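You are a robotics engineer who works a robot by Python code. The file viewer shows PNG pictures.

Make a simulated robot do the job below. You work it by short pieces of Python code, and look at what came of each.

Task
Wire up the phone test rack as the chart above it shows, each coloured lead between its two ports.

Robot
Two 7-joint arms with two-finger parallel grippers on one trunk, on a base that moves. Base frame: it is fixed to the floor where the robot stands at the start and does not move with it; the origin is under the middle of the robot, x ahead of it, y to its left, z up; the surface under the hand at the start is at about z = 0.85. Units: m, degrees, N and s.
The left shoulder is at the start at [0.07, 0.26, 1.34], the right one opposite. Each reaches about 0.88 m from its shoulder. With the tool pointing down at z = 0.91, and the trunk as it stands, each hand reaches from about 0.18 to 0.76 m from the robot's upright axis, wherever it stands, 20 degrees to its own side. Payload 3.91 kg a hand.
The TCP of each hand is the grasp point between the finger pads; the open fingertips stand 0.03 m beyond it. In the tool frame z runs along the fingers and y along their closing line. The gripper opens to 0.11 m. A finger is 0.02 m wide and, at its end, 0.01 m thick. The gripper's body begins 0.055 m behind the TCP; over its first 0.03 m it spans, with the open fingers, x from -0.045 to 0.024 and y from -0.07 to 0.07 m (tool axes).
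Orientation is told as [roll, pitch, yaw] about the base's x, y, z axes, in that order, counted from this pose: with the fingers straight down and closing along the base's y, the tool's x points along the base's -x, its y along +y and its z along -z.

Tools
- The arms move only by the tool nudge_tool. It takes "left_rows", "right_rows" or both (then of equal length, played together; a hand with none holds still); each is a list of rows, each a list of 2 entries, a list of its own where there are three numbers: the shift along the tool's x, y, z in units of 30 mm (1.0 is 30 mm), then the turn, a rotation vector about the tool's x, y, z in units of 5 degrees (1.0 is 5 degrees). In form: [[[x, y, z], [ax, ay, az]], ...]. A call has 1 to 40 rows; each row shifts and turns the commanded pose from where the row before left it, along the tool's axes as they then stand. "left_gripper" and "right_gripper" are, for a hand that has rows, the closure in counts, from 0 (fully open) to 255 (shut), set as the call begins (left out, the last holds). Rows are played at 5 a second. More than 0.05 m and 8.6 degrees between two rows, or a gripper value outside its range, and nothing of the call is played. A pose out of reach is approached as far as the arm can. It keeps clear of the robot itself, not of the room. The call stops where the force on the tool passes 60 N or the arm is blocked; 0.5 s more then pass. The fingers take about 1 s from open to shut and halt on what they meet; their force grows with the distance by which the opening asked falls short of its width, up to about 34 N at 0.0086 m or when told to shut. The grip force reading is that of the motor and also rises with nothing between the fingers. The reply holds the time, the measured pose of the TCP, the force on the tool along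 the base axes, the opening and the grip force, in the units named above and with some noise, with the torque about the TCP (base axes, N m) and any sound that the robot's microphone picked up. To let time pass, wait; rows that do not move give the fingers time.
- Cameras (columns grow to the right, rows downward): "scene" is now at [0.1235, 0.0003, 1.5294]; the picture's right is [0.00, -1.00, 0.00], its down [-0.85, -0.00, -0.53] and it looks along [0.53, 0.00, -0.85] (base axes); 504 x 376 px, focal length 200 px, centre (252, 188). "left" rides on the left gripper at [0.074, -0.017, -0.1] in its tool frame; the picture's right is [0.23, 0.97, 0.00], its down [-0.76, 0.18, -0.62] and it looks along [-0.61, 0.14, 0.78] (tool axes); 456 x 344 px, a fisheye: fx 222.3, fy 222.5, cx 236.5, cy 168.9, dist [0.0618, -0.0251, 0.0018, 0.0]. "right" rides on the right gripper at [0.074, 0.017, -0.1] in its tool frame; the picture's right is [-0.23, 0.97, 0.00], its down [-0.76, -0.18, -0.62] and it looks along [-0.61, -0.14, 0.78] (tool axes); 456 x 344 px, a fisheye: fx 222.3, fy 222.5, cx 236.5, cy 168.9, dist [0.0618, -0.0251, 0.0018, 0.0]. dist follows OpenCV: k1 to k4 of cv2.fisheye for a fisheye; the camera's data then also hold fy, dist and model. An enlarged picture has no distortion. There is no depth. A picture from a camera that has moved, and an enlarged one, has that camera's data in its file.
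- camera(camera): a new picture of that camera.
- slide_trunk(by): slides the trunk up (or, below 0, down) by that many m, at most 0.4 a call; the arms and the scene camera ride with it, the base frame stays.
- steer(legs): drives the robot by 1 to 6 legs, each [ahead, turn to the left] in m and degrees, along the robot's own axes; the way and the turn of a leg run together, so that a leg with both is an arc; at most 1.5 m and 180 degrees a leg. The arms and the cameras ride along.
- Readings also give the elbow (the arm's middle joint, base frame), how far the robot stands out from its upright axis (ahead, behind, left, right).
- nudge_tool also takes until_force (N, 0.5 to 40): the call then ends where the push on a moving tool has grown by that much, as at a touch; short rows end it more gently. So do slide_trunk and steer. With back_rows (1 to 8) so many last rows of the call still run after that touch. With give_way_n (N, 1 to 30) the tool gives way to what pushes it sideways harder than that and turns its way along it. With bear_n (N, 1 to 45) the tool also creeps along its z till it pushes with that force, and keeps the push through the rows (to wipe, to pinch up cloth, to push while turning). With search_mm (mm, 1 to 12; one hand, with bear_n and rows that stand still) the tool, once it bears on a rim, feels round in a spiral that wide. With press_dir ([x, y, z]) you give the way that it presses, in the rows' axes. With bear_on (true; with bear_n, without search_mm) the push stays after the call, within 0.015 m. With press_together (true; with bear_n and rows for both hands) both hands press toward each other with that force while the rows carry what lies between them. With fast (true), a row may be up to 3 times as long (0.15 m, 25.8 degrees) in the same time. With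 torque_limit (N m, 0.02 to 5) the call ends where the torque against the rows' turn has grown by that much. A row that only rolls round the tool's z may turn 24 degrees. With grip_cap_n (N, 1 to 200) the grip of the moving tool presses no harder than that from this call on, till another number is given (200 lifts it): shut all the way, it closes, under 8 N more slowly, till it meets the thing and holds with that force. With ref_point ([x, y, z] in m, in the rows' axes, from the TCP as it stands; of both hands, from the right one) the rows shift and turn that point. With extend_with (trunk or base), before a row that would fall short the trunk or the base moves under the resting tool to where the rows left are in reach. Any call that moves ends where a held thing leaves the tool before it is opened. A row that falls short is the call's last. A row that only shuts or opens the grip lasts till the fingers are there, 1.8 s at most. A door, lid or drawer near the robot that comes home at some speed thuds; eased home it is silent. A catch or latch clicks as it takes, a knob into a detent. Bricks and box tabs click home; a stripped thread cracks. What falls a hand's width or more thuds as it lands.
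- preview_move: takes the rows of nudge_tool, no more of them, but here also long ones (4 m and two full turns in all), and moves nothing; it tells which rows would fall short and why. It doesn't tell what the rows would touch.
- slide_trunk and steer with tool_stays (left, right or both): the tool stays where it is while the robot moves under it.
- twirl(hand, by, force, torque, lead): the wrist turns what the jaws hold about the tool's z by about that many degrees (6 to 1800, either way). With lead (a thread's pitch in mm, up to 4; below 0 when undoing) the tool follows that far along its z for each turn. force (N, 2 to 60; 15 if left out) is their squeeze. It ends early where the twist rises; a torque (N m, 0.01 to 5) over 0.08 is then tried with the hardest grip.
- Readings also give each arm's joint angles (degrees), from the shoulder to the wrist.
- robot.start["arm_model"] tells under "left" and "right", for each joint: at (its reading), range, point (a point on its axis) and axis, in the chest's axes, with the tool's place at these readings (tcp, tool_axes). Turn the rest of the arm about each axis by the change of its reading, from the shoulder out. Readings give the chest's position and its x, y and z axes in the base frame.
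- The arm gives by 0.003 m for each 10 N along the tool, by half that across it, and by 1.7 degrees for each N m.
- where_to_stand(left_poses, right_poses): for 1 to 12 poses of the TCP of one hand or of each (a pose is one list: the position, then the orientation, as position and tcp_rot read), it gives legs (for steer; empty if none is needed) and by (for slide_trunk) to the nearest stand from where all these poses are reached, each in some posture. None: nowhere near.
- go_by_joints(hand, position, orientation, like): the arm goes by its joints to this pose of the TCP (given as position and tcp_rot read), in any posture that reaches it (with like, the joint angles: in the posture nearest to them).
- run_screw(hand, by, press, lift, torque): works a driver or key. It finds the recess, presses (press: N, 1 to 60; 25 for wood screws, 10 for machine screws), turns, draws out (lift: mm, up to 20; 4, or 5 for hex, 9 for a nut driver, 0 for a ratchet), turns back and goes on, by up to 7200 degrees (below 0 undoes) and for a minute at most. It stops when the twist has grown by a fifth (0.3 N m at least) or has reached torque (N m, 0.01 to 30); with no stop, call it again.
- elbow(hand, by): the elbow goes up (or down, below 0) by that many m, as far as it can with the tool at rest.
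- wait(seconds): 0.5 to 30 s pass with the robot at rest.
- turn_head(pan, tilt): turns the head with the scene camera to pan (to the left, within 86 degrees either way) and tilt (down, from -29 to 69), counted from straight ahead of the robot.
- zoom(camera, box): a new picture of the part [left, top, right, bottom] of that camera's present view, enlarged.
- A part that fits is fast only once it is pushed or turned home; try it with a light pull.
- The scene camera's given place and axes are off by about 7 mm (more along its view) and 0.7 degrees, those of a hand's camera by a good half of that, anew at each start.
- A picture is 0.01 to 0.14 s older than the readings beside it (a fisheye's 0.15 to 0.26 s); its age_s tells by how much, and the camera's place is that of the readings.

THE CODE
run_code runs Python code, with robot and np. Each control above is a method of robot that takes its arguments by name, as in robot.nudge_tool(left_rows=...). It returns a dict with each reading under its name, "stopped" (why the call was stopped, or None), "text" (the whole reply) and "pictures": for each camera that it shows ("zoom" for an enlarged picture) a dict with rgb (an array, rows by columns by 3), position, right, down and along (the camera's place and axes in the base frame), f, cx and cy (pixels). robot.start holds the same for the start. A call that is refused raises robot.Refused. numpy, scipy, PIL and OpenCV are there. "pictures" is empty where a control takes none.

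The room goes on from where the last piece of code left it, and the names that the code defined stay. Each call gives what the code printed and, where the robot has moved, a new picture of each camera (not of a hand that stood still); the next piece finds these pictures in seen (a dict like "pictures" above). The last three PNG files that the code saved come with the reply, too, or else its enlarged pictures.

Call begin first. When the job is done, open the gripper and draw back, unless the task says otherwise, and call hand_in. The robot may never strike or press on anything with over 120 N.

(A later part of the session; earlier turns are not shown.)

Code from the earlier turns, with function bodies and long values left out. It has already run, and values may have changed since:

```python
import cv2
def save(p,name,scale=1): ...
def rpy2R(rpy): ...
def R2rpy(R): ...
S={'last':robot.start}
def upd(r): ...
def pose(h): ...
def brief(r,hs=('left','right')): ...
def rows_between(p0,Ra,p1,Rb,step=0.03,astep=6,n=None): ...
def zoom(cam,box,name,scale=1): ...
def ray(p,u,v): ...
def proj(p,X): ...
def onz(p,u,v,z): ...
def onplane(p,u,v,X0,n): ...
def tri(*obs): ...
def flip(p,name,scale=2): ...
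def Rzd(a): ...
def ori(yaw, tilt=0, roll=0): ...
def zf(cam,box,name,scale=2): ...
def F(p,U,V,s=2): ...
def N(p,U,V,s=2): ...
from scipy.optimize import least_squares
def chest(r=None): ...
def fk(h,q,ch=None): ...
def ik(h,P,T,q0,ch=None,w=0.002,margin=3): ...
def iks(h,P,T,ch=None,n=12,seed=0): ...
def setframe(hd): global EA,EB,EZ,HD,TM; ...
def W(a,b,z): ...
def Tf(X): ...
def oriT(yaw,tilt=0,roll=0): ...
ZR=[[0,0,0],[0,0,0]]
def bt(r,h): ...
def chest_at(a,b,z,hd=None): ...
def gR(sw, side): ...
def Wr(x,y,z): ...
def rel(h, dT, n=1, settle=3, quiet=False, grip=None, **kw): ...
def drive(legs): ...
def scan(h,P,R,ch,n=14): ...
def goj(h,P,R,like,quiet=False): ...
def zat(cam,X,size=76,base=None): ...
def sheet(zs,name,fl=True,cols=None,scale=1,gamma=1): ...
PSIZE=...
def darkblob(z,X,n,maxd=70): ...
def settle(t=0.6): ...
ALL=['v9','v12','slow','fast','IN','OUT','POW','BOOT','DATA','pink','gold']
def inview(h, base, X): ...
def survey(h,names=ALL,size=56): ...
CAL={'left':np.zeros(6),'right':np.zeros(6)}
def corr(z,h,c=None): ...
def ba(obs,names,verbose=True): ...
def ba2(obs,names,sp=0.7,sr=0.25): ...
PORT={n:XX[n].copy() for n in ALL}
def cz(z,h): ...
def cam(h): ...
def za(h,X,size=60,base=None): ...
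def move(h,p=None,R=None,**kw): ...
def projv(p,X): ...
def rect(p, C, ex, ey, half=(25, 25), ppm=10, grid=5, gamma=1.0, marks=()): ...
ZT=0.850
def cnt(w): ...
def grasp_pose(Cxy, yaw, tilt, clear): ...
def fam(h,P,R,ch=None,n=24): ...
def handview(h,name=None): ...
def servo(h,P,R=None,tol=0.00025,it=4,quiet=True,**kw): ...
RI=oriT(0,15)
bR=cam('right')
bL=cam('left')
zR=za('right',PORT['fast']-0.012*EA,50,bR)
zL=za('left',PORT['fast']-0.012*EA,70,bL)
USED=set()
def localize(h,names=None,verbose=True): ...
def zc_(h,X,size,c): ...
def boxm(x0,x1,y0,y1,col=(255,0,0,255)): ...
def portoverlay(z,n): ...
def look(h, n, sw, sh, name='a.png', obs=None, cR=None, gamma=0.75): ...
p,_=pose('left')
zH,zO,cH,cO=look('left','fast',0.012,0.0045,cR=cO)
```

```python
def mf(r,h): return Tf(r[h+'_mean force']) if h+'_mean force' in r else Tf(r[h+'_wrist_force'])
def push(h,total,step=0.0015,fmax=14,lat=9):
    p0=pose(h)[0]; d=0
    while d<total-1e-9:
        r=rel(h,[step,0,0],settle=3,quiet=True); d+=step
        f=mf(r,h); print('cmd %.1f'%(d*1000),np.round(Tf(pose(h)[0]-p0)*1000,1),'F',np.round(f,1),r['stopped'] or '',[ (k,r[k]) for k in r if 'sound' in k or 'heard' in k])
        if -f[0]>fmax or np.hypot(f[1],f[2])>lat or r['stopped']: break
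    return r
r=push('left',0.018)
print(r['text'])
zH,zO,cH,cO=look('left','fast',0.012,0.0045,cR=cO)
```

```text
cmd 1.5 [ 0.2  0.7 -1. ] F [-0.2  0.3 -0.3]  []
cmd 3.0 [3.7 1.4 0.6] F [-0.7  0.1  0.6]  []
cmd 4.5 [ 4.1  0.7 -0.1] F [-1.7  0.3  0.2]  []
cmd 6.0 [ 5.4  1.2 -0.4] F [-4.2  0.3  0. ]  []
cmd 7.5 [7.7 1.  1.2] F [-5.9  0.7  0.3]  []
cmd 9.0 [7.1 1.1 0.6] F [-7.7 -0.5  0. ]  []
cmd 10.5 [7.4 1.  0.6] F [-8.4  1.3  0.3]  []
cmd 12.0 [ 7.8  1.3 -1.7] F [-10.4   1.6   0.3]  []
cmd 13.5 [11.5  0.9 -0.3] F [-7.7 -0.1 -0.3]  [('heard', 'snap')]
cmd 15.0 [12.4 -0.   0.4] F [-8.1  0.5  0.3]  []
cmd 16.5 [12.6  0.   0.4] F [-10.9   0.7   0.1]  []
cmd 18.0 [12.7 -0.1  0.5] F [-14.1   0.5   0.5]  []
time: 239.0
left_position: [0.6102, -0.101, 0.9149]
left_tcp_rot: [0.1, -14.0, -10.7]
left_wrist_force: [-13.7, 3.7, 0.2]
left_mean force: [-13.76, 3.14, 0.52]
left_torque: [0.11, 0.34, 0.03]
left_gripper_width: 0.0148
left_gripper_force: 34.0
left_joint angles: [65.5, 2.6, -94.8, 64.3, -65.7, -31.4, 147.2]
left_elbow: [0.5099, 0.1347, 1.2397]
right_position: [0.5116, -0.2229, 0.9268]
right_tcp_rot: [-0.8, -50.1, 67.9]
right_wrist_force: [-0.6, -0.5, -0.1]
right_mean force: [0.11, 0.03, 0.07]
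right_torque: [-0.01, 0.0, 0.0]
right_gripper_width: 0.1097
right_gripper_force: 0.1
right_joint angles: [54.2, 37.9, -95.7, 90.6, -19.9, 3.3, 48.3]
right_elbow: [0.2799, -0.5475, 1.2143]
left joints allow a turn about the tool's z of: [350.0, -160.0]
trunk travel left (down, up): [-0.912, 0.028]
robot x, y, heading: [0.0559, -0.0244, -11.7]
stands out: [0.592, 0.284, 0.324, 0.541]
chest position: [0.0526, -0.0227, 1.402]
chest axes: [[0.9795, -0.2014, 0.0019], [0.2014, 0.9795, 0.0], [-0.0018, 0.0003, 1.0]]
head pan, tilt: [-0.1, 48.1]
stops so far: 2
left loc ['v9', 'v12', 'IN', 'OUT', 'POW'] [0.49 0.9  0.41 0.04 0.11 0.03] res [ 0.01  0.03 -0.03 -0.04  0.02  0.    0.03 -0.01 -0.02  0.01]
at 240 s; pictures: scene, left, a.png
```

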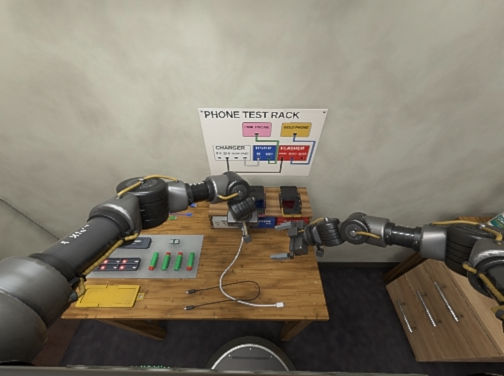

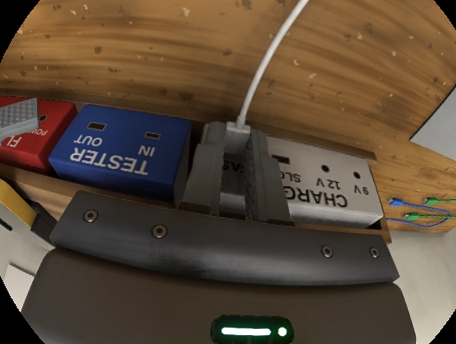

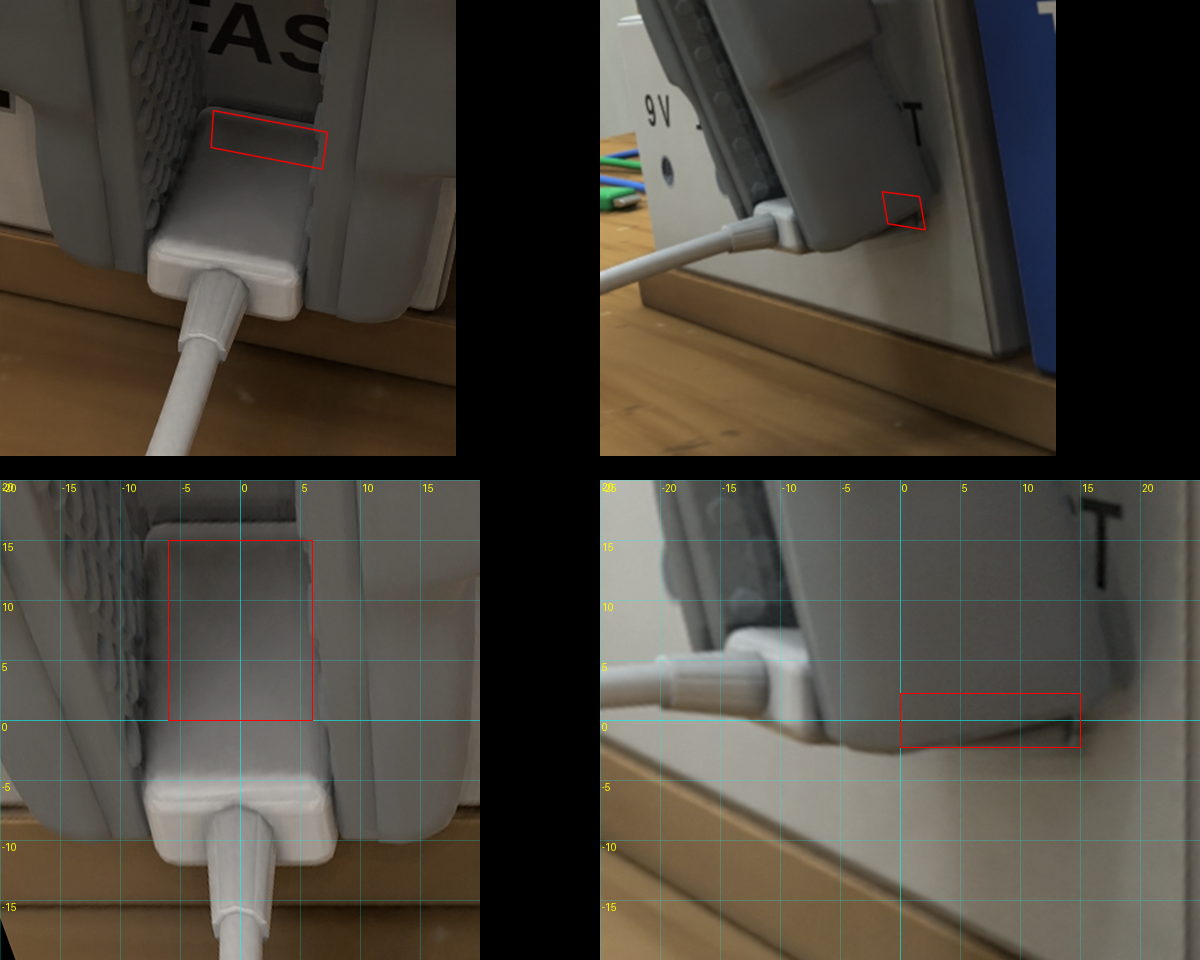

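```python
def tug(h,fpull=2.5,maxd=0.009):
    p0=pose(h)[0]; d=0
    while d<maxd:
        r=rel(h,[-0.001,0,0],settle=4,quiet=True); d+=0.001
        f=mf(r,h); print('back %.1f'%(d*1000),np.round(Tf(pose(h)[0]-p0)*1000,1),'F',np.round(f,1),r.get('heard',''))
        if f[0]>fpull: break
    return r
r=tug('left')
```

```text
back 1.0 [0. 0. 0.] F [-12.9   2.1   0.4] 
back 2.0 [-0.1 -0.  -0.1] F [-11.3   0.6   0.4] 
back 3.0 [-0.1 -0.  -0.1] F [-9.  -0.   0.1] 
back 4.0 [-0.2 -0.  -0.2] F [-7.5  0.  -0.3] 
back 5.0 [-0.3  0.  -0.2] F [-5.4 -0.3 -0.3] 
back 6.0 [-0.3  0.  -0.3] F [-3.7 -0.7 -0.4] 
back 7.0 [-0.4  0.  -0.3] F [-1.2 -1.7 -0.3] 
back 8.0 [-0.5  0.1 -0.4] F [ 1.3 -3.1 -0.1] 
back 9.0 [-0.5  0.1 -0.4] F [ 3.4 -2.9 -0.4]
at 250 s; pictures: scene
```

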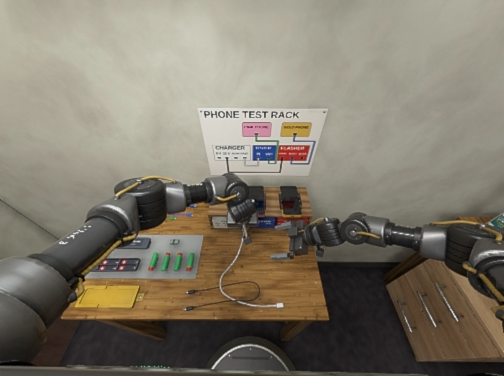

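```python
def release(h,w,fwd=0.0025):
    r=rel(h,[fwd,0,0],settle=3,quiet=True); print('F',np.round(mf(r,h),1))
    r=rel(h,[0,0,0],grip=cnt(w),settle=6)
    r=rel(h,[-0.012,0,0.025],n=5,settle=1,quiet=True)
    r=rel(h,[-0.03,0,0.05],n=4,settle=2)
    return r
r=release('left',0.028)
USED.add('fast')
settle(); cO=localize('right'); zO=zc_('right',PORT['fast']-0.012*EA,50,cO); zH=za('left',PORT['fast']-0.012*EA,50)
sheet([zH,zO],'a.png',scale=1.3)
```

```text
F [-0.8 -2.7  0.2]
t=252.4 None left T-pos=[0.6173 0.0148 0.9152] rot=[0.3, -15.0, -10.7] F=[ 0.5 -0.1 -0.1] Tq=[0.01 0.02 0.02] w=0.028 gf=0.1 j=[65.2, 3.0, -94.8, 65.8, -65.9, -33.1, 148.2]
t=255.3 None left T-pos=[0.5778 0.0152 0.9895] rot=[0.3, -15.0, -10.7] F=[-0.3  0.6  0. ] Tq=[ 0.01 -0.02  0.  ] w=0.028 gf=0.1 j=[74.5, 5.0, -98.4, 86.4, -77.3, -29.7, 171.4]
right loc ['IN', 'POW', 'BOOT'] [ 0.16 -0.22  1.22 -0.32 -0.18 -0.03] res [ 0.05  0.03 -0.2  -0.04  0.06  0.  ]
at 256 s; pictures: scene, left, a.png
```

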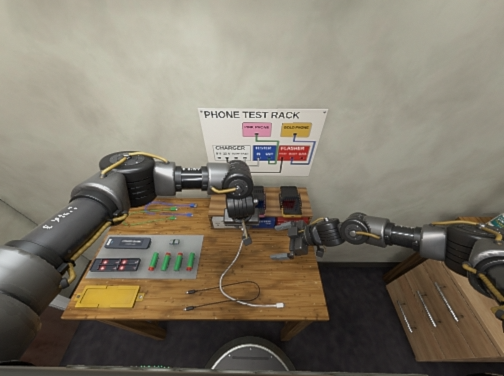

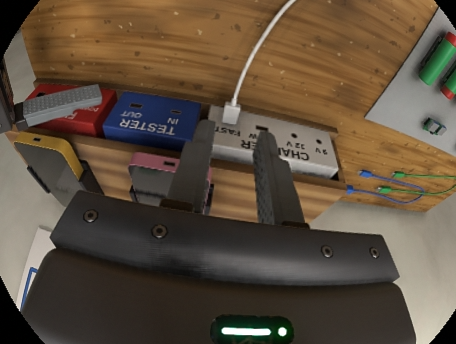

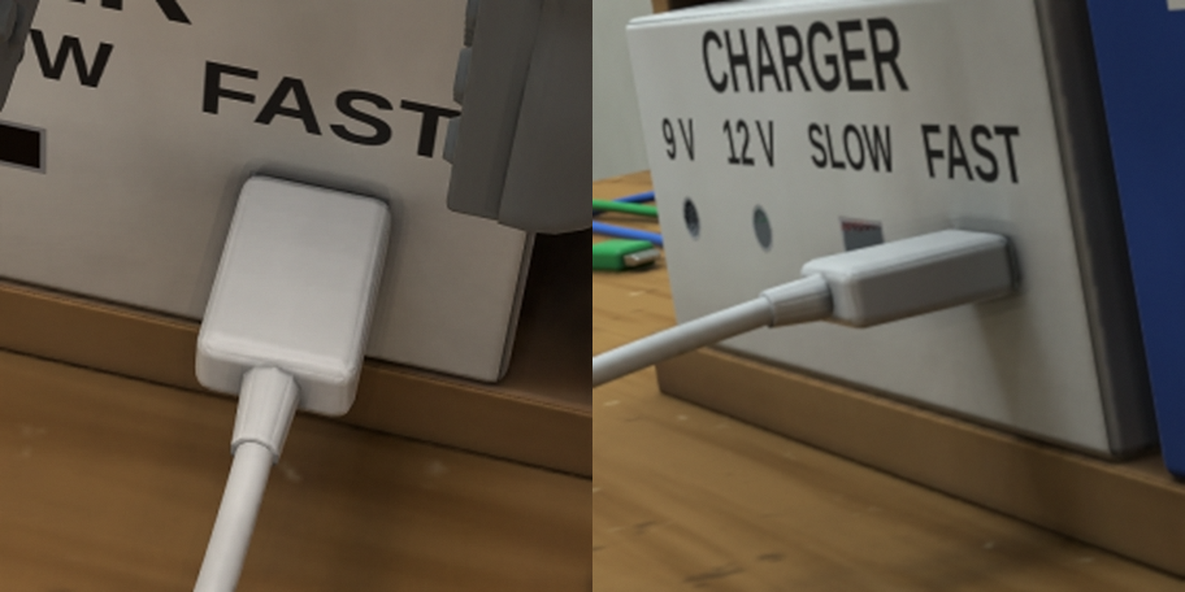

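```python
r=move('left',W(0.55,0.1,1.03),oriT(-25,20))
r=move('left',W(0.56,0.3,1.08),oriT(-40,20))
Z=zoom('scene',[170,250,310,330],'a.png',2)
def ch_turn(d):
    c,_=chest(); return (c,Rzd(S['last']['robot x, y, heading'][2]+d))
for d in (0,25,35):
    print('turn',d); ch=ch_turn(d)
    for n,h,P,R in (('pickBlk','right',W(0.34,0.185,0.88),oriT(90,15)),('POW','right',W(0.61,-0.142,0.915),oriT(0,15)),('12V','right',W(0.61,0.09,0.915),oriT(0,15)),('obsPOW','left',W(0.545,-0.0,0.925),oriT(-78,50))):
        print(' ',n); fam(h,P,R,ch,n=8)
```

```text
t=257.8 None left T-pos=[0.5488 0.1007 1.0312] rot=[0.0, -20.0, -35.4] F=[ 0.1 -0.3 -1.2] Tq=[-0.01 -0.    0.  ] w=0.028 gf=0.1 j=[81.2, 24.1, -103.3, 112.9, -67.4, -31.6, 150.4]
t=260.1 None left T-pos=[0.5597 0.3011 1.0785] rot=[-0.1, -20.1, -50.6] F=[-0.5  0.6  0.9] Tq=[-0.01 -0.   -0.02] w=0.028 gf=0.0 j=[84.9, 58.3, -99.4, 115.0, -58.7, -13.4, 103.3]
turn 0
  pickBlk
     [ 26. -18. -66.  68. -66. -66.  44.] elbow [ 0.29 -0.13  1.09]
     [  6. -19. -52.  77. -23. -83. -14.] elbow [ 0.18 -0.13  1.06]
  POW
     [  73.   13. -111.   79.  -55.  -25.  153.] elbow [ 0.48 -0.34  1.29]
     [ 19.  -2. -19.  85. -15. -89.  33.] elbow [ 0.28 -0.26  1.06]
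  12V
     [ 56. -20. -72.  33. -57. -50. 118.] elbow [ 0.42 -0.12  1.22]
     [ 37. -19. -45.  50. -18. -78.  65.] elbow [ 0.36 -0.14  1.14]
  obsPOW
     [  64.   25. -116.   89.   -4.   -4.   63.] elbow [0.45 0.38 1.24]
     [ 17.  -3.   1.  78. -81. -45.   5.] elbow [0.27 0.22 1.05]
turn 25
  pickBlk
     [  3.  -9. -34.  93. -49. -87.  17.] elbow [ 0.24 -0.13  1.04]
  POW
     [  67.   47. -106.  105.  -56.  -38.  165.] elbow [ 0.56 -0.35  1.29]
     [  4.  -2.  22. 106. -41. -95.  42.] elbow [ 0.28 -0.2   1.03]
  12V
     [  81.    6. -129.   80.  -52.  -17. -169.] elbow [ 0.57 -0.08  1.33]
     [ 61.  14. -86.  74. -75. -41. 169.] elbow [ 0.55 -0.14  1.22]
     [ 22.   1. -22.  83. -31. -93.  76.] elbow [ 0.38 -0.15  1.07]
  obsPOW
     [ 46.  -7. -69.  51. -52.  -2.  20.] elbow [0.3  0.3  1.16]
     [ 31. -20. -12.  43. -66. -47. -20.] elbow [0.26 0.21 1.12]
turn 35
  pickBlk
     [  62.    5. -115.  100.  -53.  -41.  120.] elbow [ 0.54 -0.01  1.22]
     [ -2.  -6. -26. 101. -45. -88.  15.] elbow [ 0.24 -0.14  1.03]
  POW
     [  62.   61. -106.  112.  -52.  -42.  167.] elbow [ 0.59 -0.35  1.3 ]
     [  2.  -7.  43. 112. -46. -96.  36.] elbow [ 0.28 -0.15  1.03]
  12V
     [  74.   23. -114.   90.  -62.  -29. -169.] elbow [ 0.61 -0.1   1.3 ]
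     [ 14.   5. -12.  94. -25. -97.  69.] elbow [ 0.37 -0.15  1.05]
  obsPOW
at 260 s; pictures: scene, left, a.png
```

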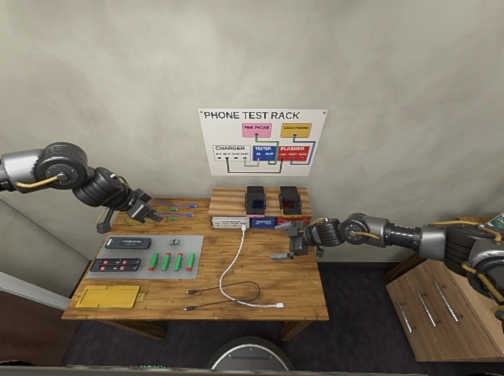

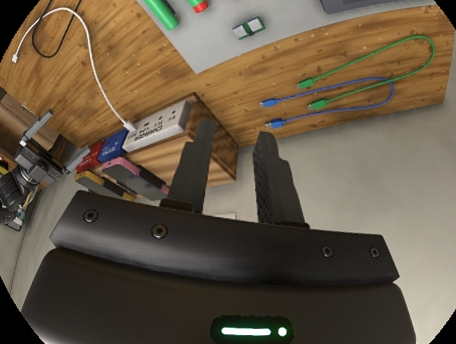

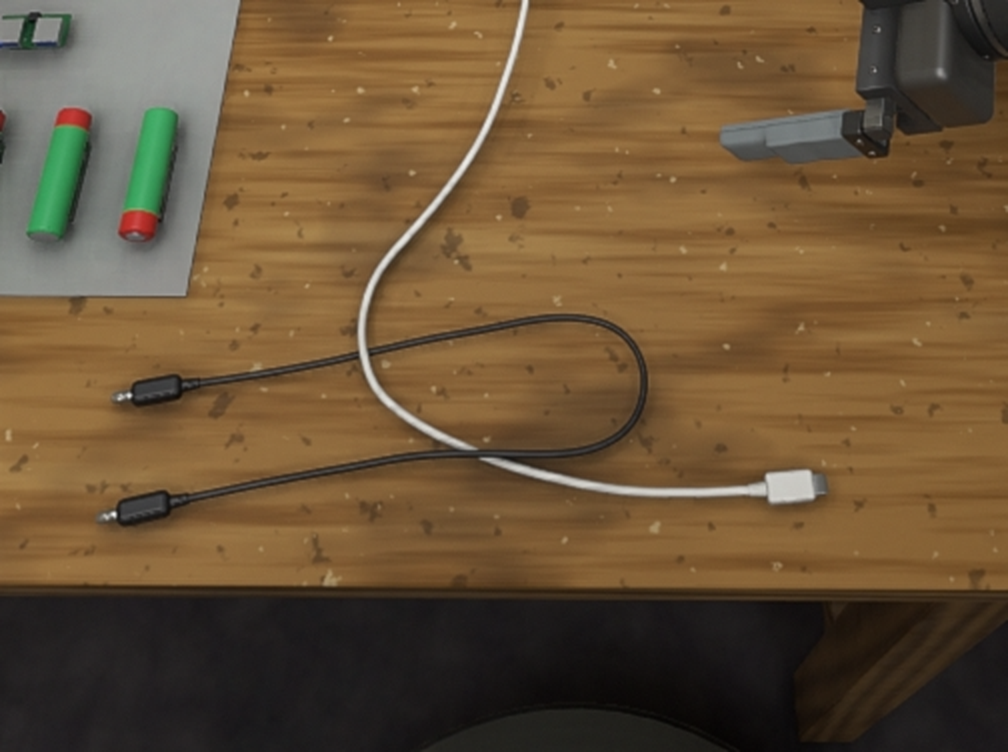

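```python
def path(h,pts,step=0.03,astep=6,quiet=False,grip=None,**kw):
    # pts: list of (P,yaw,tilt); turns go the way the yaw numbers say
    p0,Ra=pose(h); rows=[]
    for P,yaw,tilt in pts:
        Rb=oriT(yaw,tilt); rows+=rows_between(p0,Ra,P,Rb,step,astep); p0,Ra=P,Rb
    rows+=[ZR]*2
    while rows:
        a={h+'_rows':rows[:40]}; rows=rows[40:]
        if grip is not None: a[h+'_gripper']=grip
        r=upd(robot.nudge_tool(**a,**kw))
        if r['stopped'] or 'short' in r['text']:
            print('!!',r['stopped'],[l for l in r['text'].split('\n') if 'short' in l]); break
    if not quiet: bt(r,h)
    return r
for n,(u,v) in dict(Ftip=(97,519),Fbody=(144,508),Frear=(186,500),Rtip=(112,398),Rbody=(157,390),Rrear=(198,383)).items(): print(n,Tf(onz(Z,u/2,v/2,0.855)))
r=move('right',W(0.52,-0.2,1.0),oriT(70,45))
r=move('right',W(0.52,-0.36,1.05),oriT(60,45))
XF=onz(Z,72,254,0.855)
r=path('left',[(W(0.48,0.25,1.08),-110,15),(W(0.42,0.22,1.05),-190,15),(W(0.35,0.19,1.0),-258,15),(W(0.342,0.185,0.93),-258,15)])
settle(); b=cam('left'); z=za('left',XF,70,b)
sheet([{'rgb':z['rgb'][::-1,::-1]},rect(z,XF,EA,EB)],'a.png',fl=False); print(Tf(XF))
```

```text
Ftip [0.3366 0.2063 0.855 ]
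Fbody [0.3406 0.1858 0.855 ]
Frear [0.3435 0.1672 0.855 ]
Rtip [0.3868 0.2097 0.855 ]
Rbody [0.3899 0.1889 0.855 ]
Rrear [0.3927 0.1698 0.855 ]
t=261.7 None right T-pos=[ 0.5217 -0.2022  0.9989] rot=[0.3, -45.1, 59.4] F=[0.9 0.2 0.6] Tq=[-0.01  0.04  0.  ] w=0.1097 gf=0.0 j=[58.9, 52.8, -92.5, 109.6, -27.0, -6.0, 58.6]
t=263.5 None right T-pos=[ 0.5184 -0.3566  1.0523] rot=[0.1, -44.9, 49.3] F=[-0.1 -0.6 -0.9] Tq=[-0.01 -0.01 -0.01] w=0.1097 gf=0.0 j=[62.8, 73.5, -90.8, 111.4, -27.7, 5.6, 59.7]
   !! SHORT by 0.004 [] 
t=272.8 None left T-pos=[0.3414 0.184  0.9304] rot=[-0.1, -15.1, 91.2] F=[-0.4 -0.3 -0.3] Tq=[-0.01 -0.01 -0.02] w=0.028 gf=0.1 j=[76.5, 8.4, -131.4, 123.5, -72.6, -25.1, -50.0]
[0.3406 0.1858 0.855 ]
at 273 s; pictures: scene, right, left, a.png
```

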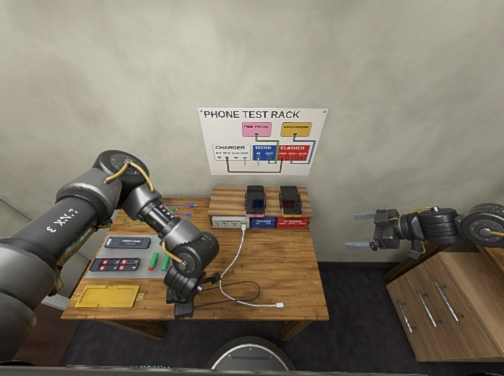

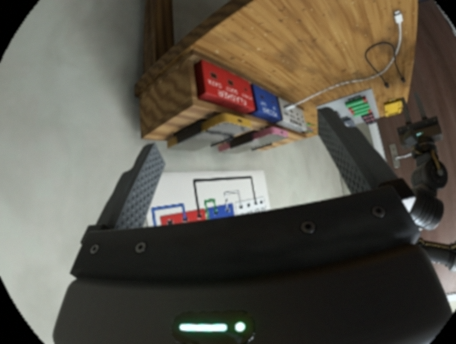

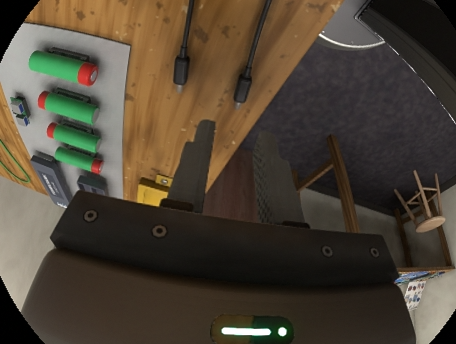

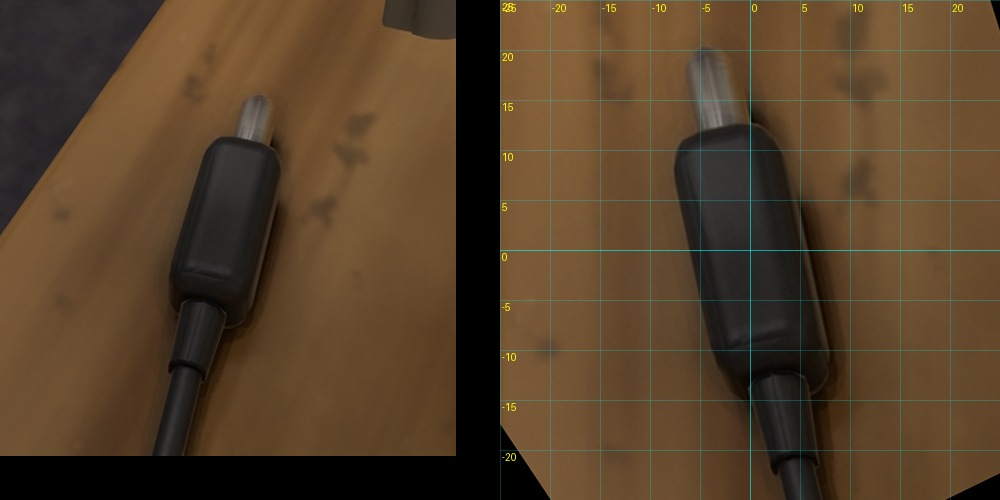

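```python
def pick(h,C,yaw,tilt,wopen,wbody,lift=0.03,name='a.png'):
    P,R=grasp_pose(C,yaw,tilt,0.016)
    r=move(h,P,R,grip=cnt(wopen),step=0.015,quiet=True)
    P,R=grasp_pose(C,yaw,tilt,0.004)
    r=move(h,P,R,step=0.004,quiet=True,until_force=5)
    if r['stopped']: bt(r,h); return None
    r=servo(h,P,R,tol=0.0006,it=2)
    r=rel(h,[0,0,-0.008],n=12,settle=0,until_force=3,quiet=True)
    r=settle(); p,R_=pose(h); zl=(p+R_@np.array([0.01,0,0.03]))[2]; print('touch: low corner z %.4f'%zl,np.round(mf(r,h),1))
    if zl>ZT+0.0022: print('touched too high'); return None
    r=rel(h,[0,0,0.0007],settle=2,quiet=True)
    r=rel(h,[0,0,0],grip=cnt(wbody+0.005),settle=3,quiet=True)
    r=rel(h,[0,0,0],grip=255,settle=6)
    z1=handview(h); gp=pose(h)
    r=rel(h,[0,0,lift],n=5); z2=handview(h)
    sheet([z1,z2],name)
    print('TCP over desk at grasp %.4f'%(gp[0][2]-ZT),'TCP-C',Tf(gp[0]-np.r_[C[:2],ZT]))
    return gp
yw=102.5; d=W(np.cos(np.radians(yw)),np.sin(np.radians(yw)),0)
C=XF+W(0.0002,-0.001,0)-0.001*d
gp=pick('left',C,yw-360,15,0.028,0.011)
```

```text
t=277.5 None left T-pos=[0.3428 0.1756 0.886 ] rot=[0.0, -15.1, 92.3] F=[ 0.6 -0.6  0.3] Tq=[-0.03 -0.02  0.  ] w=0.028 gf=0.1 j=[71.1, 7.9, -132.2, 114.3, -69.8, -26.9, -56.0]
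touch: low corner z 0.8495 [0.1 0.3 0.4]
t=284.5 None left T-pos=[0.3435 0.176  0.8815] rot=[0.0, -15.1, 92.3] F=[-0.8 -0.2  0.4] Tq=[-0.03 -0.01  0.01] w=0.0098 gf=33.7 j=[70.7, 7.9, -132.3, 113.6, -69.6, -27.1, -56.6]
t=286.8 None left T-pos=[0.3425 0.1754 0.912 ] rot=[0.0, -15.1, 92.3] F=[-0.5  0.3 -0.3] Tq=[-0.01  0.01  0.  ] w=0.0098 gf=33.9 j=[74.1, 7.8, -130.9, 119.3, -72.3, -25.3, -51.7]
TCP over desk at grasp 0.0315 TCP-C [ 0.0025 -0.0078  0.0315]
at 287 s; pictures: scene, left, a.png
```

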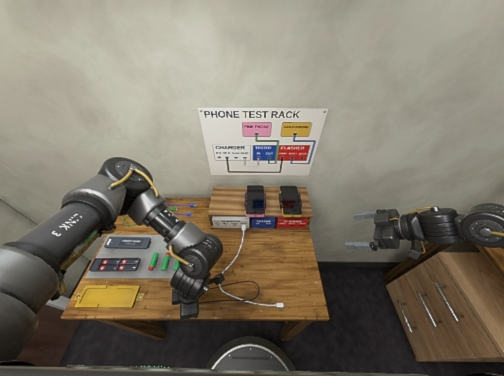

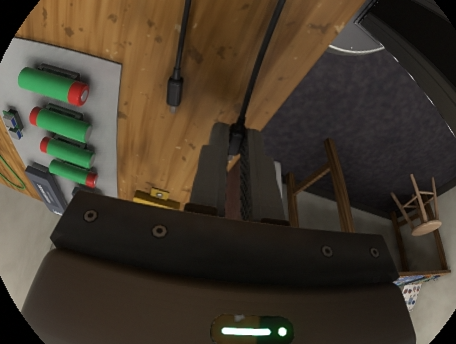

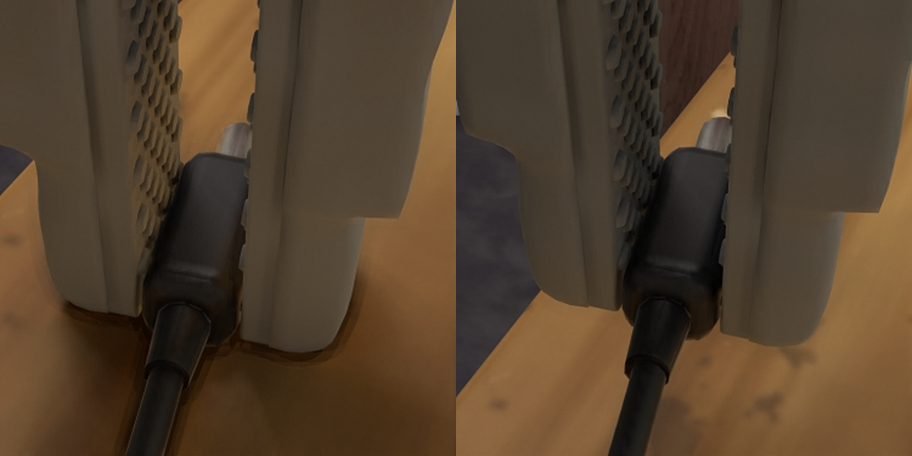

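```python
r=path('left',[(W(0.35,0.12,0.98),-230,15),(W(0.35,0.03,1.02),-180,15),(W(0.39,-0.07,1.01),-120,15),(W(0.46,-0.11,0.985),-60,15)],step=0.02)
Z=zoom('scene',[150,200,350,340],'a.png',2)
for d in (-15,-22,-30):
    print('turn',d); ch=ch_turn(d)
    for n,h,P,R in (('POW','left',W(0.62,-0.142,0.915),oriT(0,15)),('gold','left',W(0.62,-0.177,0.985),oriT(0,15)),('obsPOW','right',W(0.545,-0.28,0.925),oriT(78,50))):
        print(' ',n); fam(h,P,R,ch,n=8)
```

```text
t=295.0 None left T-pos=[ 0.4584 -0.1104  0.985 ] rot=[0.2, -15.0, -71.1] F=[0.6 0.  0.8] Tq=[-0.03 -0.02 -0.05] w=0.0098 gf=33.6 j=[72.7, -5.6, -101.8, 94.0, -68.6, -27.4, 125.8]
turn -15
  POW
     [  83.  -12. -140.   64.  -45.   -2. -169.] elbow [0.52 0.02 1.33]
     [  69.   -3. -101.   57.  -66.  -27.  164.] elbow [0.52 0.08 1.26]
     [ 29.  -7. -36.  70.   1. -88.  51.] elbow [0.38 0.1  1.09]
  gold
     [  90.  -14. -133.   66.  -53.    1. -169.] elbow [0.51 0.01 1.38]
     [ 75.  -7. -97.  57. -74. -24. 169.] elbow [0.52 0.05 1.3 ]
     [ 34. -11. -33.  73. -12. -98.  62.] elbow [0.39 0.07 1.11]
  obsPOW
     [ 74.  -5. 144.  51.  80.  -6. 118.] elbow [ 0.4  -0.37  1.27]
     [  71.   28. -122.   71.   -9.   31.   52.] elbow [ 0.32 -0.52  1.27]
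     [ 44.  21. -45.  55. -73.   4.   5.] elbow [ 0.28 -0.47  1.16]
turn -22
  POW
     [  82.   -0. -132.   73.  -50.  -11. -169.] elbow [0.56 0.03 1.33]
     [ 66.   8. -94.  67. -71. -34. 169.] elbow [0.55 0.08 1.24]
     [ 27.  -1. -25.  77. -30. -92.  77.] elbow [0.4  0.1  1.08]
  gold
     [  87.   -1. -123.   74.  -61.   -9. -169.] elbow [0.56 0.02 1.37]
     [  31.   -8.  -19.   79.  -36. -102.   79.] elbow [0.4  0.06 1.09]
  obsPOW
     [  72.   16. -127.   61.   -5.   37.   56.] elbow [ 0.31 -0.49  1.27]
     [ 51. -19.  45.  32.  79. -91. 169.] elbow [ 0.34 -0.3   1.19]
     [ 54.  13. -63.  42. -68.  15.   3.] elbow [ 0.28 -0.45  1.19]
     [ 42. -16.  60.  38. -73. -99. -57.] elbow [ 0.29 -0.31  1.13]
turn -30
  POW
     [  79.   14. -121.   82.  -58.  -21. -169.] elbow [0.6  0.04 1.31]
     [ 21.   3. -15.  86. -33. -95.  78.] elbow [0.39 0.1  1.06]
  gold
     [  80.   14. -107.   83.  -73.  -22. -169.] elbow [0.6  0.04 1.33]
     [  25.   -2.  -16.   90.  -24. -106.   69.] elbow [0.4  0.06 1.07]
  obsPOW
     [  67.    3. -113.   43.  -30.   44.   37.] elbow [ 0.28 -0.44  1.24]
     [ 63.  -2. -96.  26. -55.  41.  12.] elbow [ 0.29 -0.4   1.23]
     [ 44. -17.  42.  27. -54. -87. -69.] elbow [ 0.26 -0.34  1.15]
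at 295 s; pictures: scene, left, a.png
```

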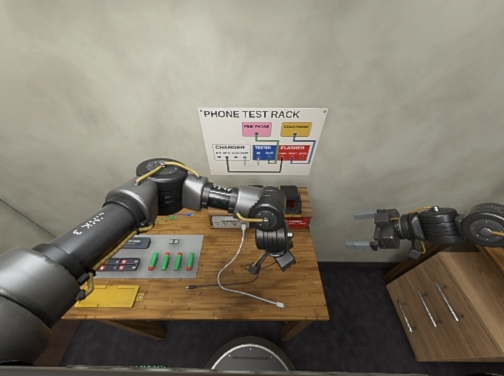

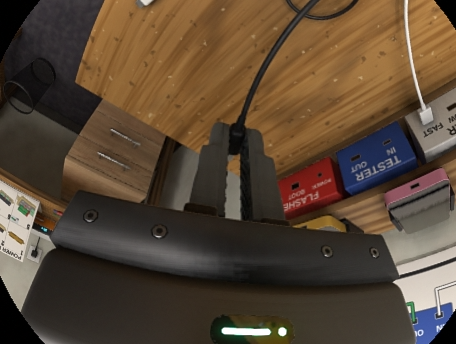

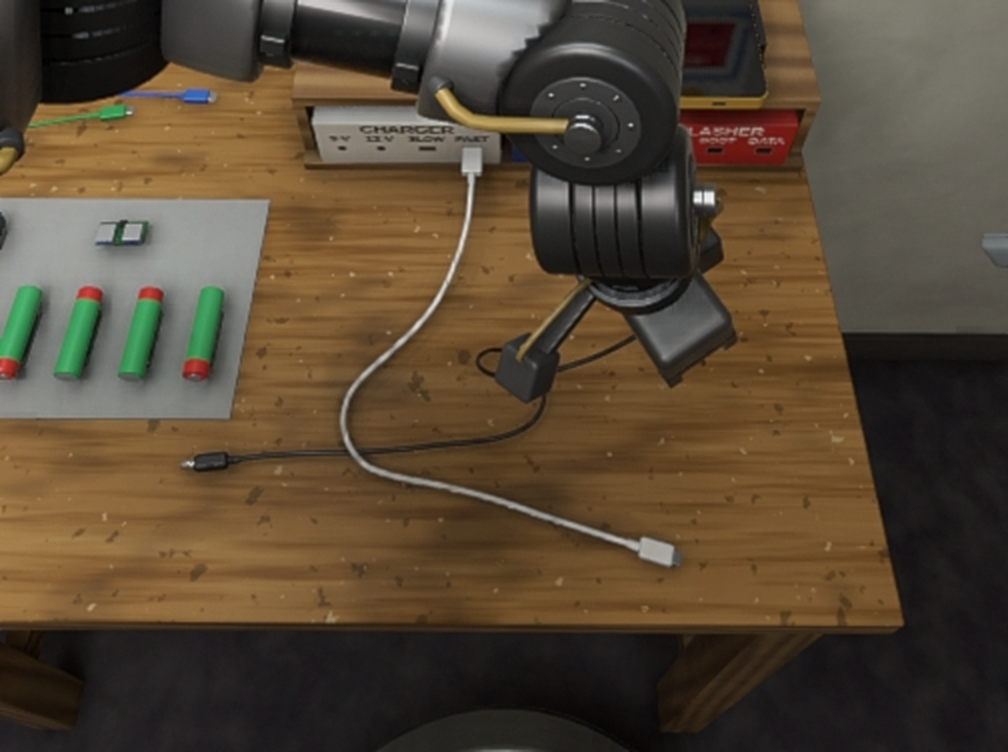

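```python
bR=cam('right'); zr=za('right',W(0.43,-0.03,0.89),130,bR)
zl=corr(dict(robot.zoom(camera='left',box=[200,0,400,130])['pictures']['zoom'],hp=pose('left')),'left')
sheet([zr,zl],'a.png',scale=1.4)
```

```text
at 295 s; pictures: a.png
```

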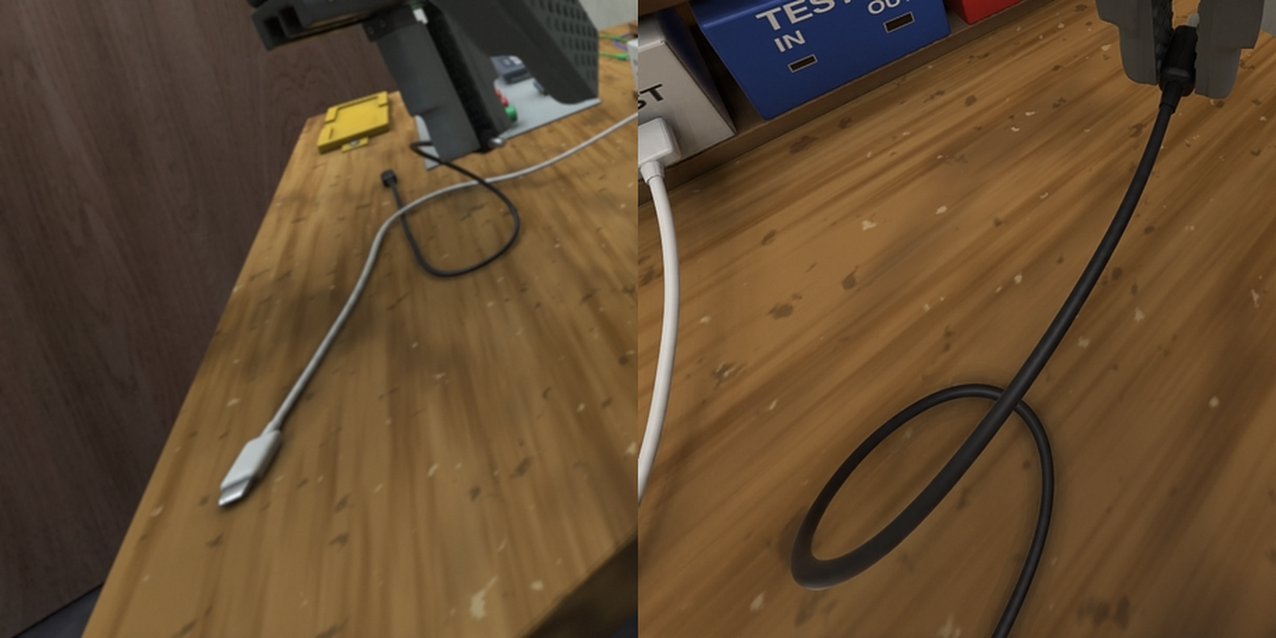

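```python
r=upd(robot.steer(legs=[[0,-10]],tool_stays='both')); print(r['stopped'],r['robot x, y, heading']); bt(r,'left'); bt(r,'right')
r=path('left',[(W(0.52,-0.14,0.96),-30,15),(W(0.57,-0.142,0.925),0,15)],step=0.015)
Z=zoom('scene',[120,200,320,340],'a.png',2)
```

```text
None [0.0532, -0.0257, -21.4]
t=297.5 None left T-pos=[ 0.4582 -0.1107  0.9853] rot=[0.1, -15.3, -70.8] F=[0.3 0.7 0.1] Tq=[ 0.01 -0.01 -0.02] w=0.0098 gf=33.9 j=[72.2, 4.3, -100.9, 104.0, -71.3, -31.6, 135.8]
t=297.5 None right T-pos=[ 0.5192 -0.3558  1.0516] rot=[0.2, -44.9, 49.2] F=[ 0.2  0.4 -0.8] Tq=[ 0.   -0.02  0.02] w=0.1097 gf=0.1 j=[67.9, 58.3, -90.2, 103.6, -34.9, 7.4, 59.3]
t=300.4 None left T-pos=[ 0.5714 -0.1403  0.9248] rot=[0.3, -14.8, -10.9] F=[-0.3  0.3  0. ] Tq=[-0.    0.01 -0.06] w=0.0098 gf=34.2 j=[66.0, -7.6, -96.2, 61.2, -72.4, -33.8, 166.8]
at 300 s; pictures: scene, left, a.png
```

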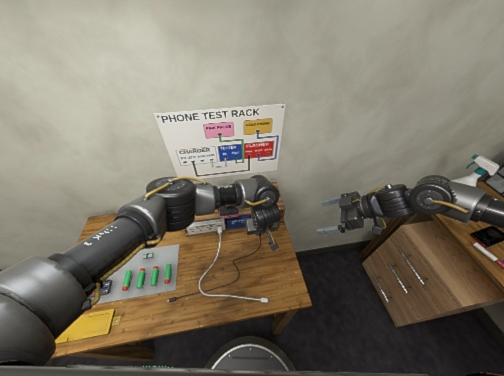

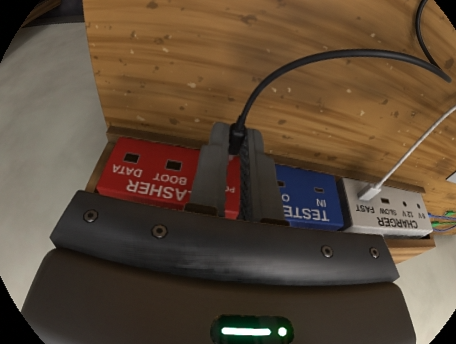

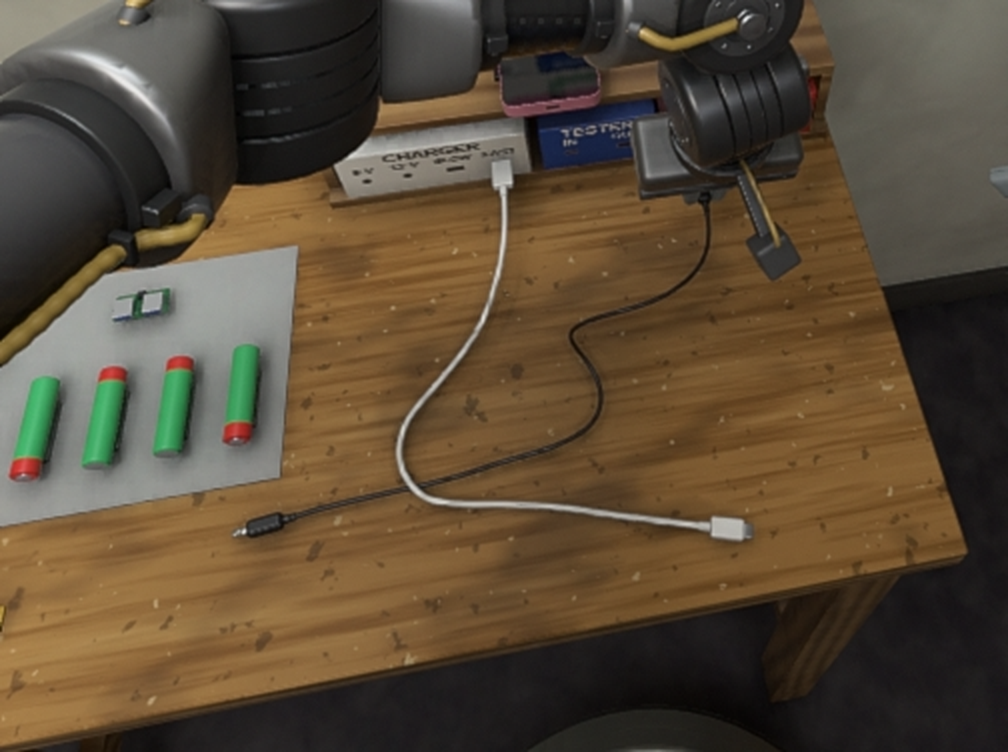

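```python
r=move('right',W(0.54,-0.30,0.98),oriT(75,50))
r=move('right',W(0.548,-0.275,0.925),oriT(80,50),step=0.02)
r=servo('left',W(0.600,-0.1427,0.9127),RI)
zH,zO,cH,cO=look('left','POW',0.0055,0.0055,gamma=0.6)
```

```text
t=301.9 None right T-pos=[ 0.5407 -0.3015  0.9822] rot=[0.2, -49.9, 64.0] F=[-0.2 -0.2 -0.3] Tq=[0.01 0.03 0.02] w=0.1097 gf=0.1 j=[62.8, 44.8, -93.3, 85.3, -32.5, 21.2, 43.0]
t=303.4 None right T-pos=[ 0.5483 -0.2747  0.9233] rot=[-0.2, -50.3, 69.9] F=[0.5 0.6 0.6] Tq=[-0.02 -0.    0.02] w=0.1097 gf=0.0 j=[59.9, 35.9, -96.4, 72.2, -31.6, 27.0, 35.1]
t=307.6 None left T-pos=[ 0.602  -0.1414  0.9127] rot=[0.1, -14.9, -10.7] F=[ 0.6 -0.9  0.5] Tq=[-0.01 -0.01  0.  ] w=0.0098 gf=33.6 j=[64.8, -8.9, -94.4, 51.1, -67.3, -32.8, 156.2]
left loc ['v12', 'slow', 'IN', 'BOOT', 'DATA'] [-0.08  1.16  0.01  0.17 -0.01  0.06] res [ 0.03  0.01 -0.09 -0.03  0.08  0.04  0.   -0.04 -0.01  0.02]
right loc ['POW', 'BOOT'] [-0.05  0.47  0.44 -0.04 -0.05  0.04] res [-0.04  0.04  0.05 -0.04]
at 308 s; pictures: scene, right, left, a.png
```

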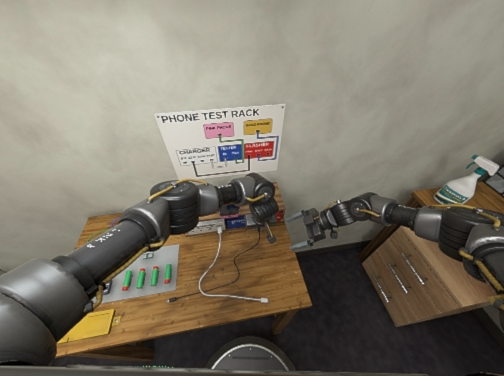

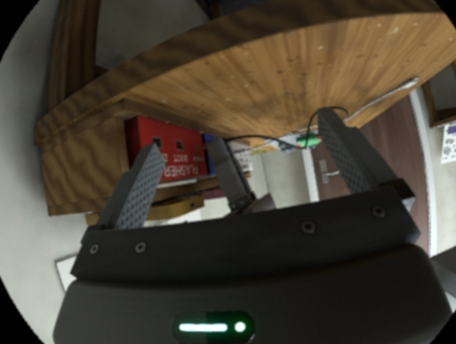

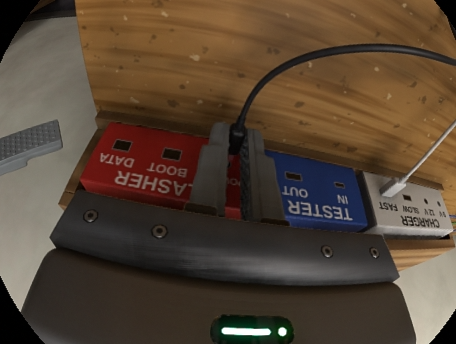

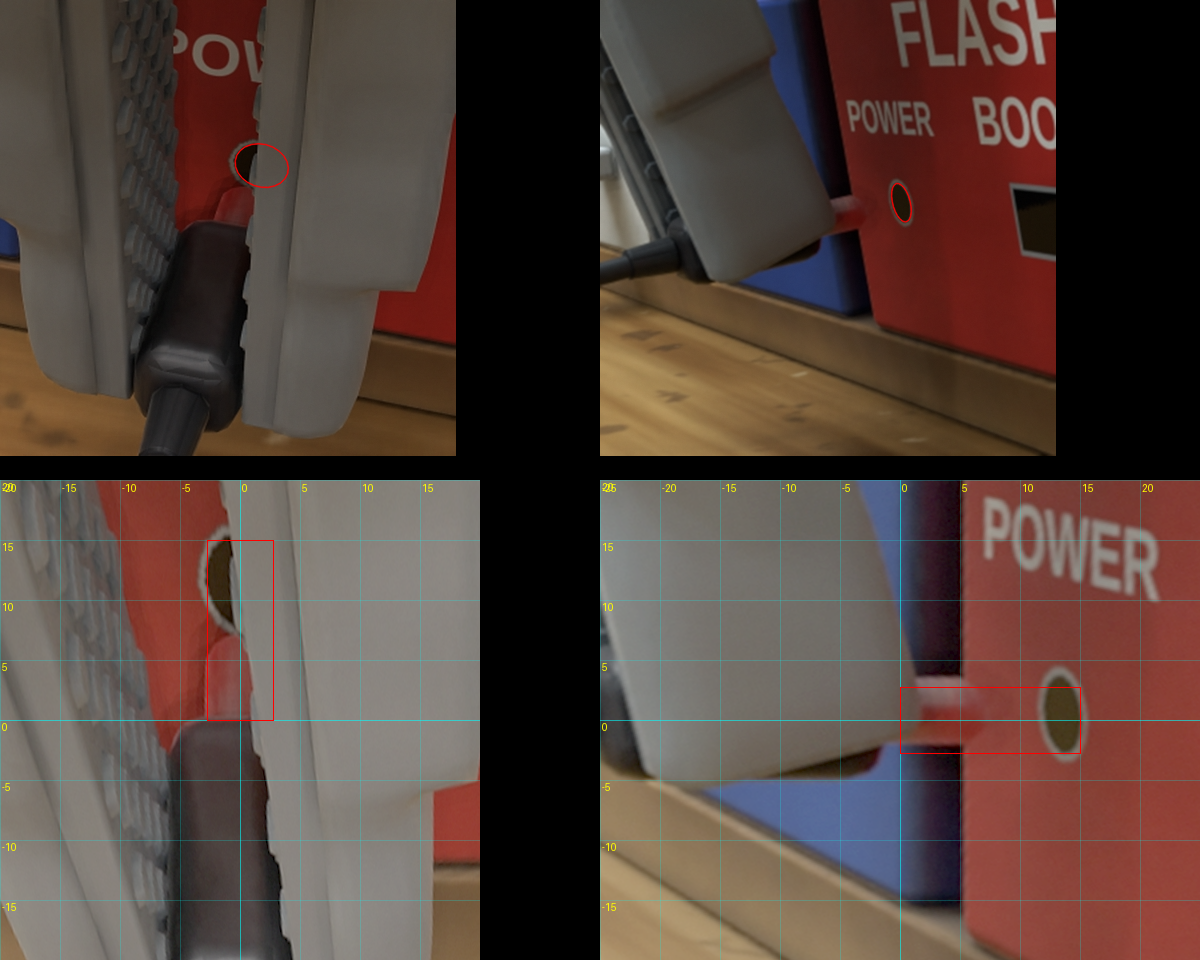

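```python
def look(h,n,sw,sh,name='a.png',cR=None,gamma=0.65):
    o='right' if h=='left' else 'left'; side=-1 if o=='right' else 1
    k=0 if n in('v9','v12','POW') else 1
    settle(); cH=localize(h); cO=cR if cR is not None else localize(o)
    X=PORT[n]-0.012*EA
    zH=zc_(h,X,70,cH); zO=zc_(o,X,50,cO)
    top=rect(zH,PORT[n]+k*EZ*sh/2-0.015*EA,-EB,EA,half=(20,20),ppm=12,marks=[boxm(-sw*500,sw*500,0,15,(0,255,0,200))],gamma=gamma)
    sd=rect(zO,PORT[n]+k*side*EB*sw/2-0.015*EA,EA,EZ,half=(25,20),ppm=12,marks=[boxm(0,15,-sh*500,sh*500,(0,255,0,200))],gamma=gamma)
    sheet([portoverlay(zH,n),portoverlay(zO,n),top,sd],name,fl=False,cols=2)
    return zH,zO,cH,cO
p,_=pose('left')
r=servo('left',p+W(0.0045,-0.0005,-0.0004),RI)
zH,zO,cH,cO=look('left','POW',0.0055,0.0055)
```

```text
t=311.8 None left T-pos=[ 0.6065 -0.1409  0.9127] rot=[0.0, -15.3, -10.2] F=[0.2 0.5 0. ] Tq=[-0.02 -0.   -0.01] w=0.0098 gf=34.1 j=[64.8, -9.0, -94.3, 50.2, -66.8, -33.0, 155.8]
left loc ['v12', 'slow', 'IN', 'BOOT', 'DATA'] [ 0.25  0.82 -1.49  0.14 -0.06 -0.06] res [ 0.01 -0.02 -0.04 -0.01  0.05  0.07 -0.   -0.02 -0.01 -0.  ]
right loc ['POW', 'BOOT'] [-0.21  0.57  0.59 -0.02 -0.04  0.06] res [-0.07  0.03  0.07 -0.03]
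at 312 s; pictures: scene, left, a.png
```

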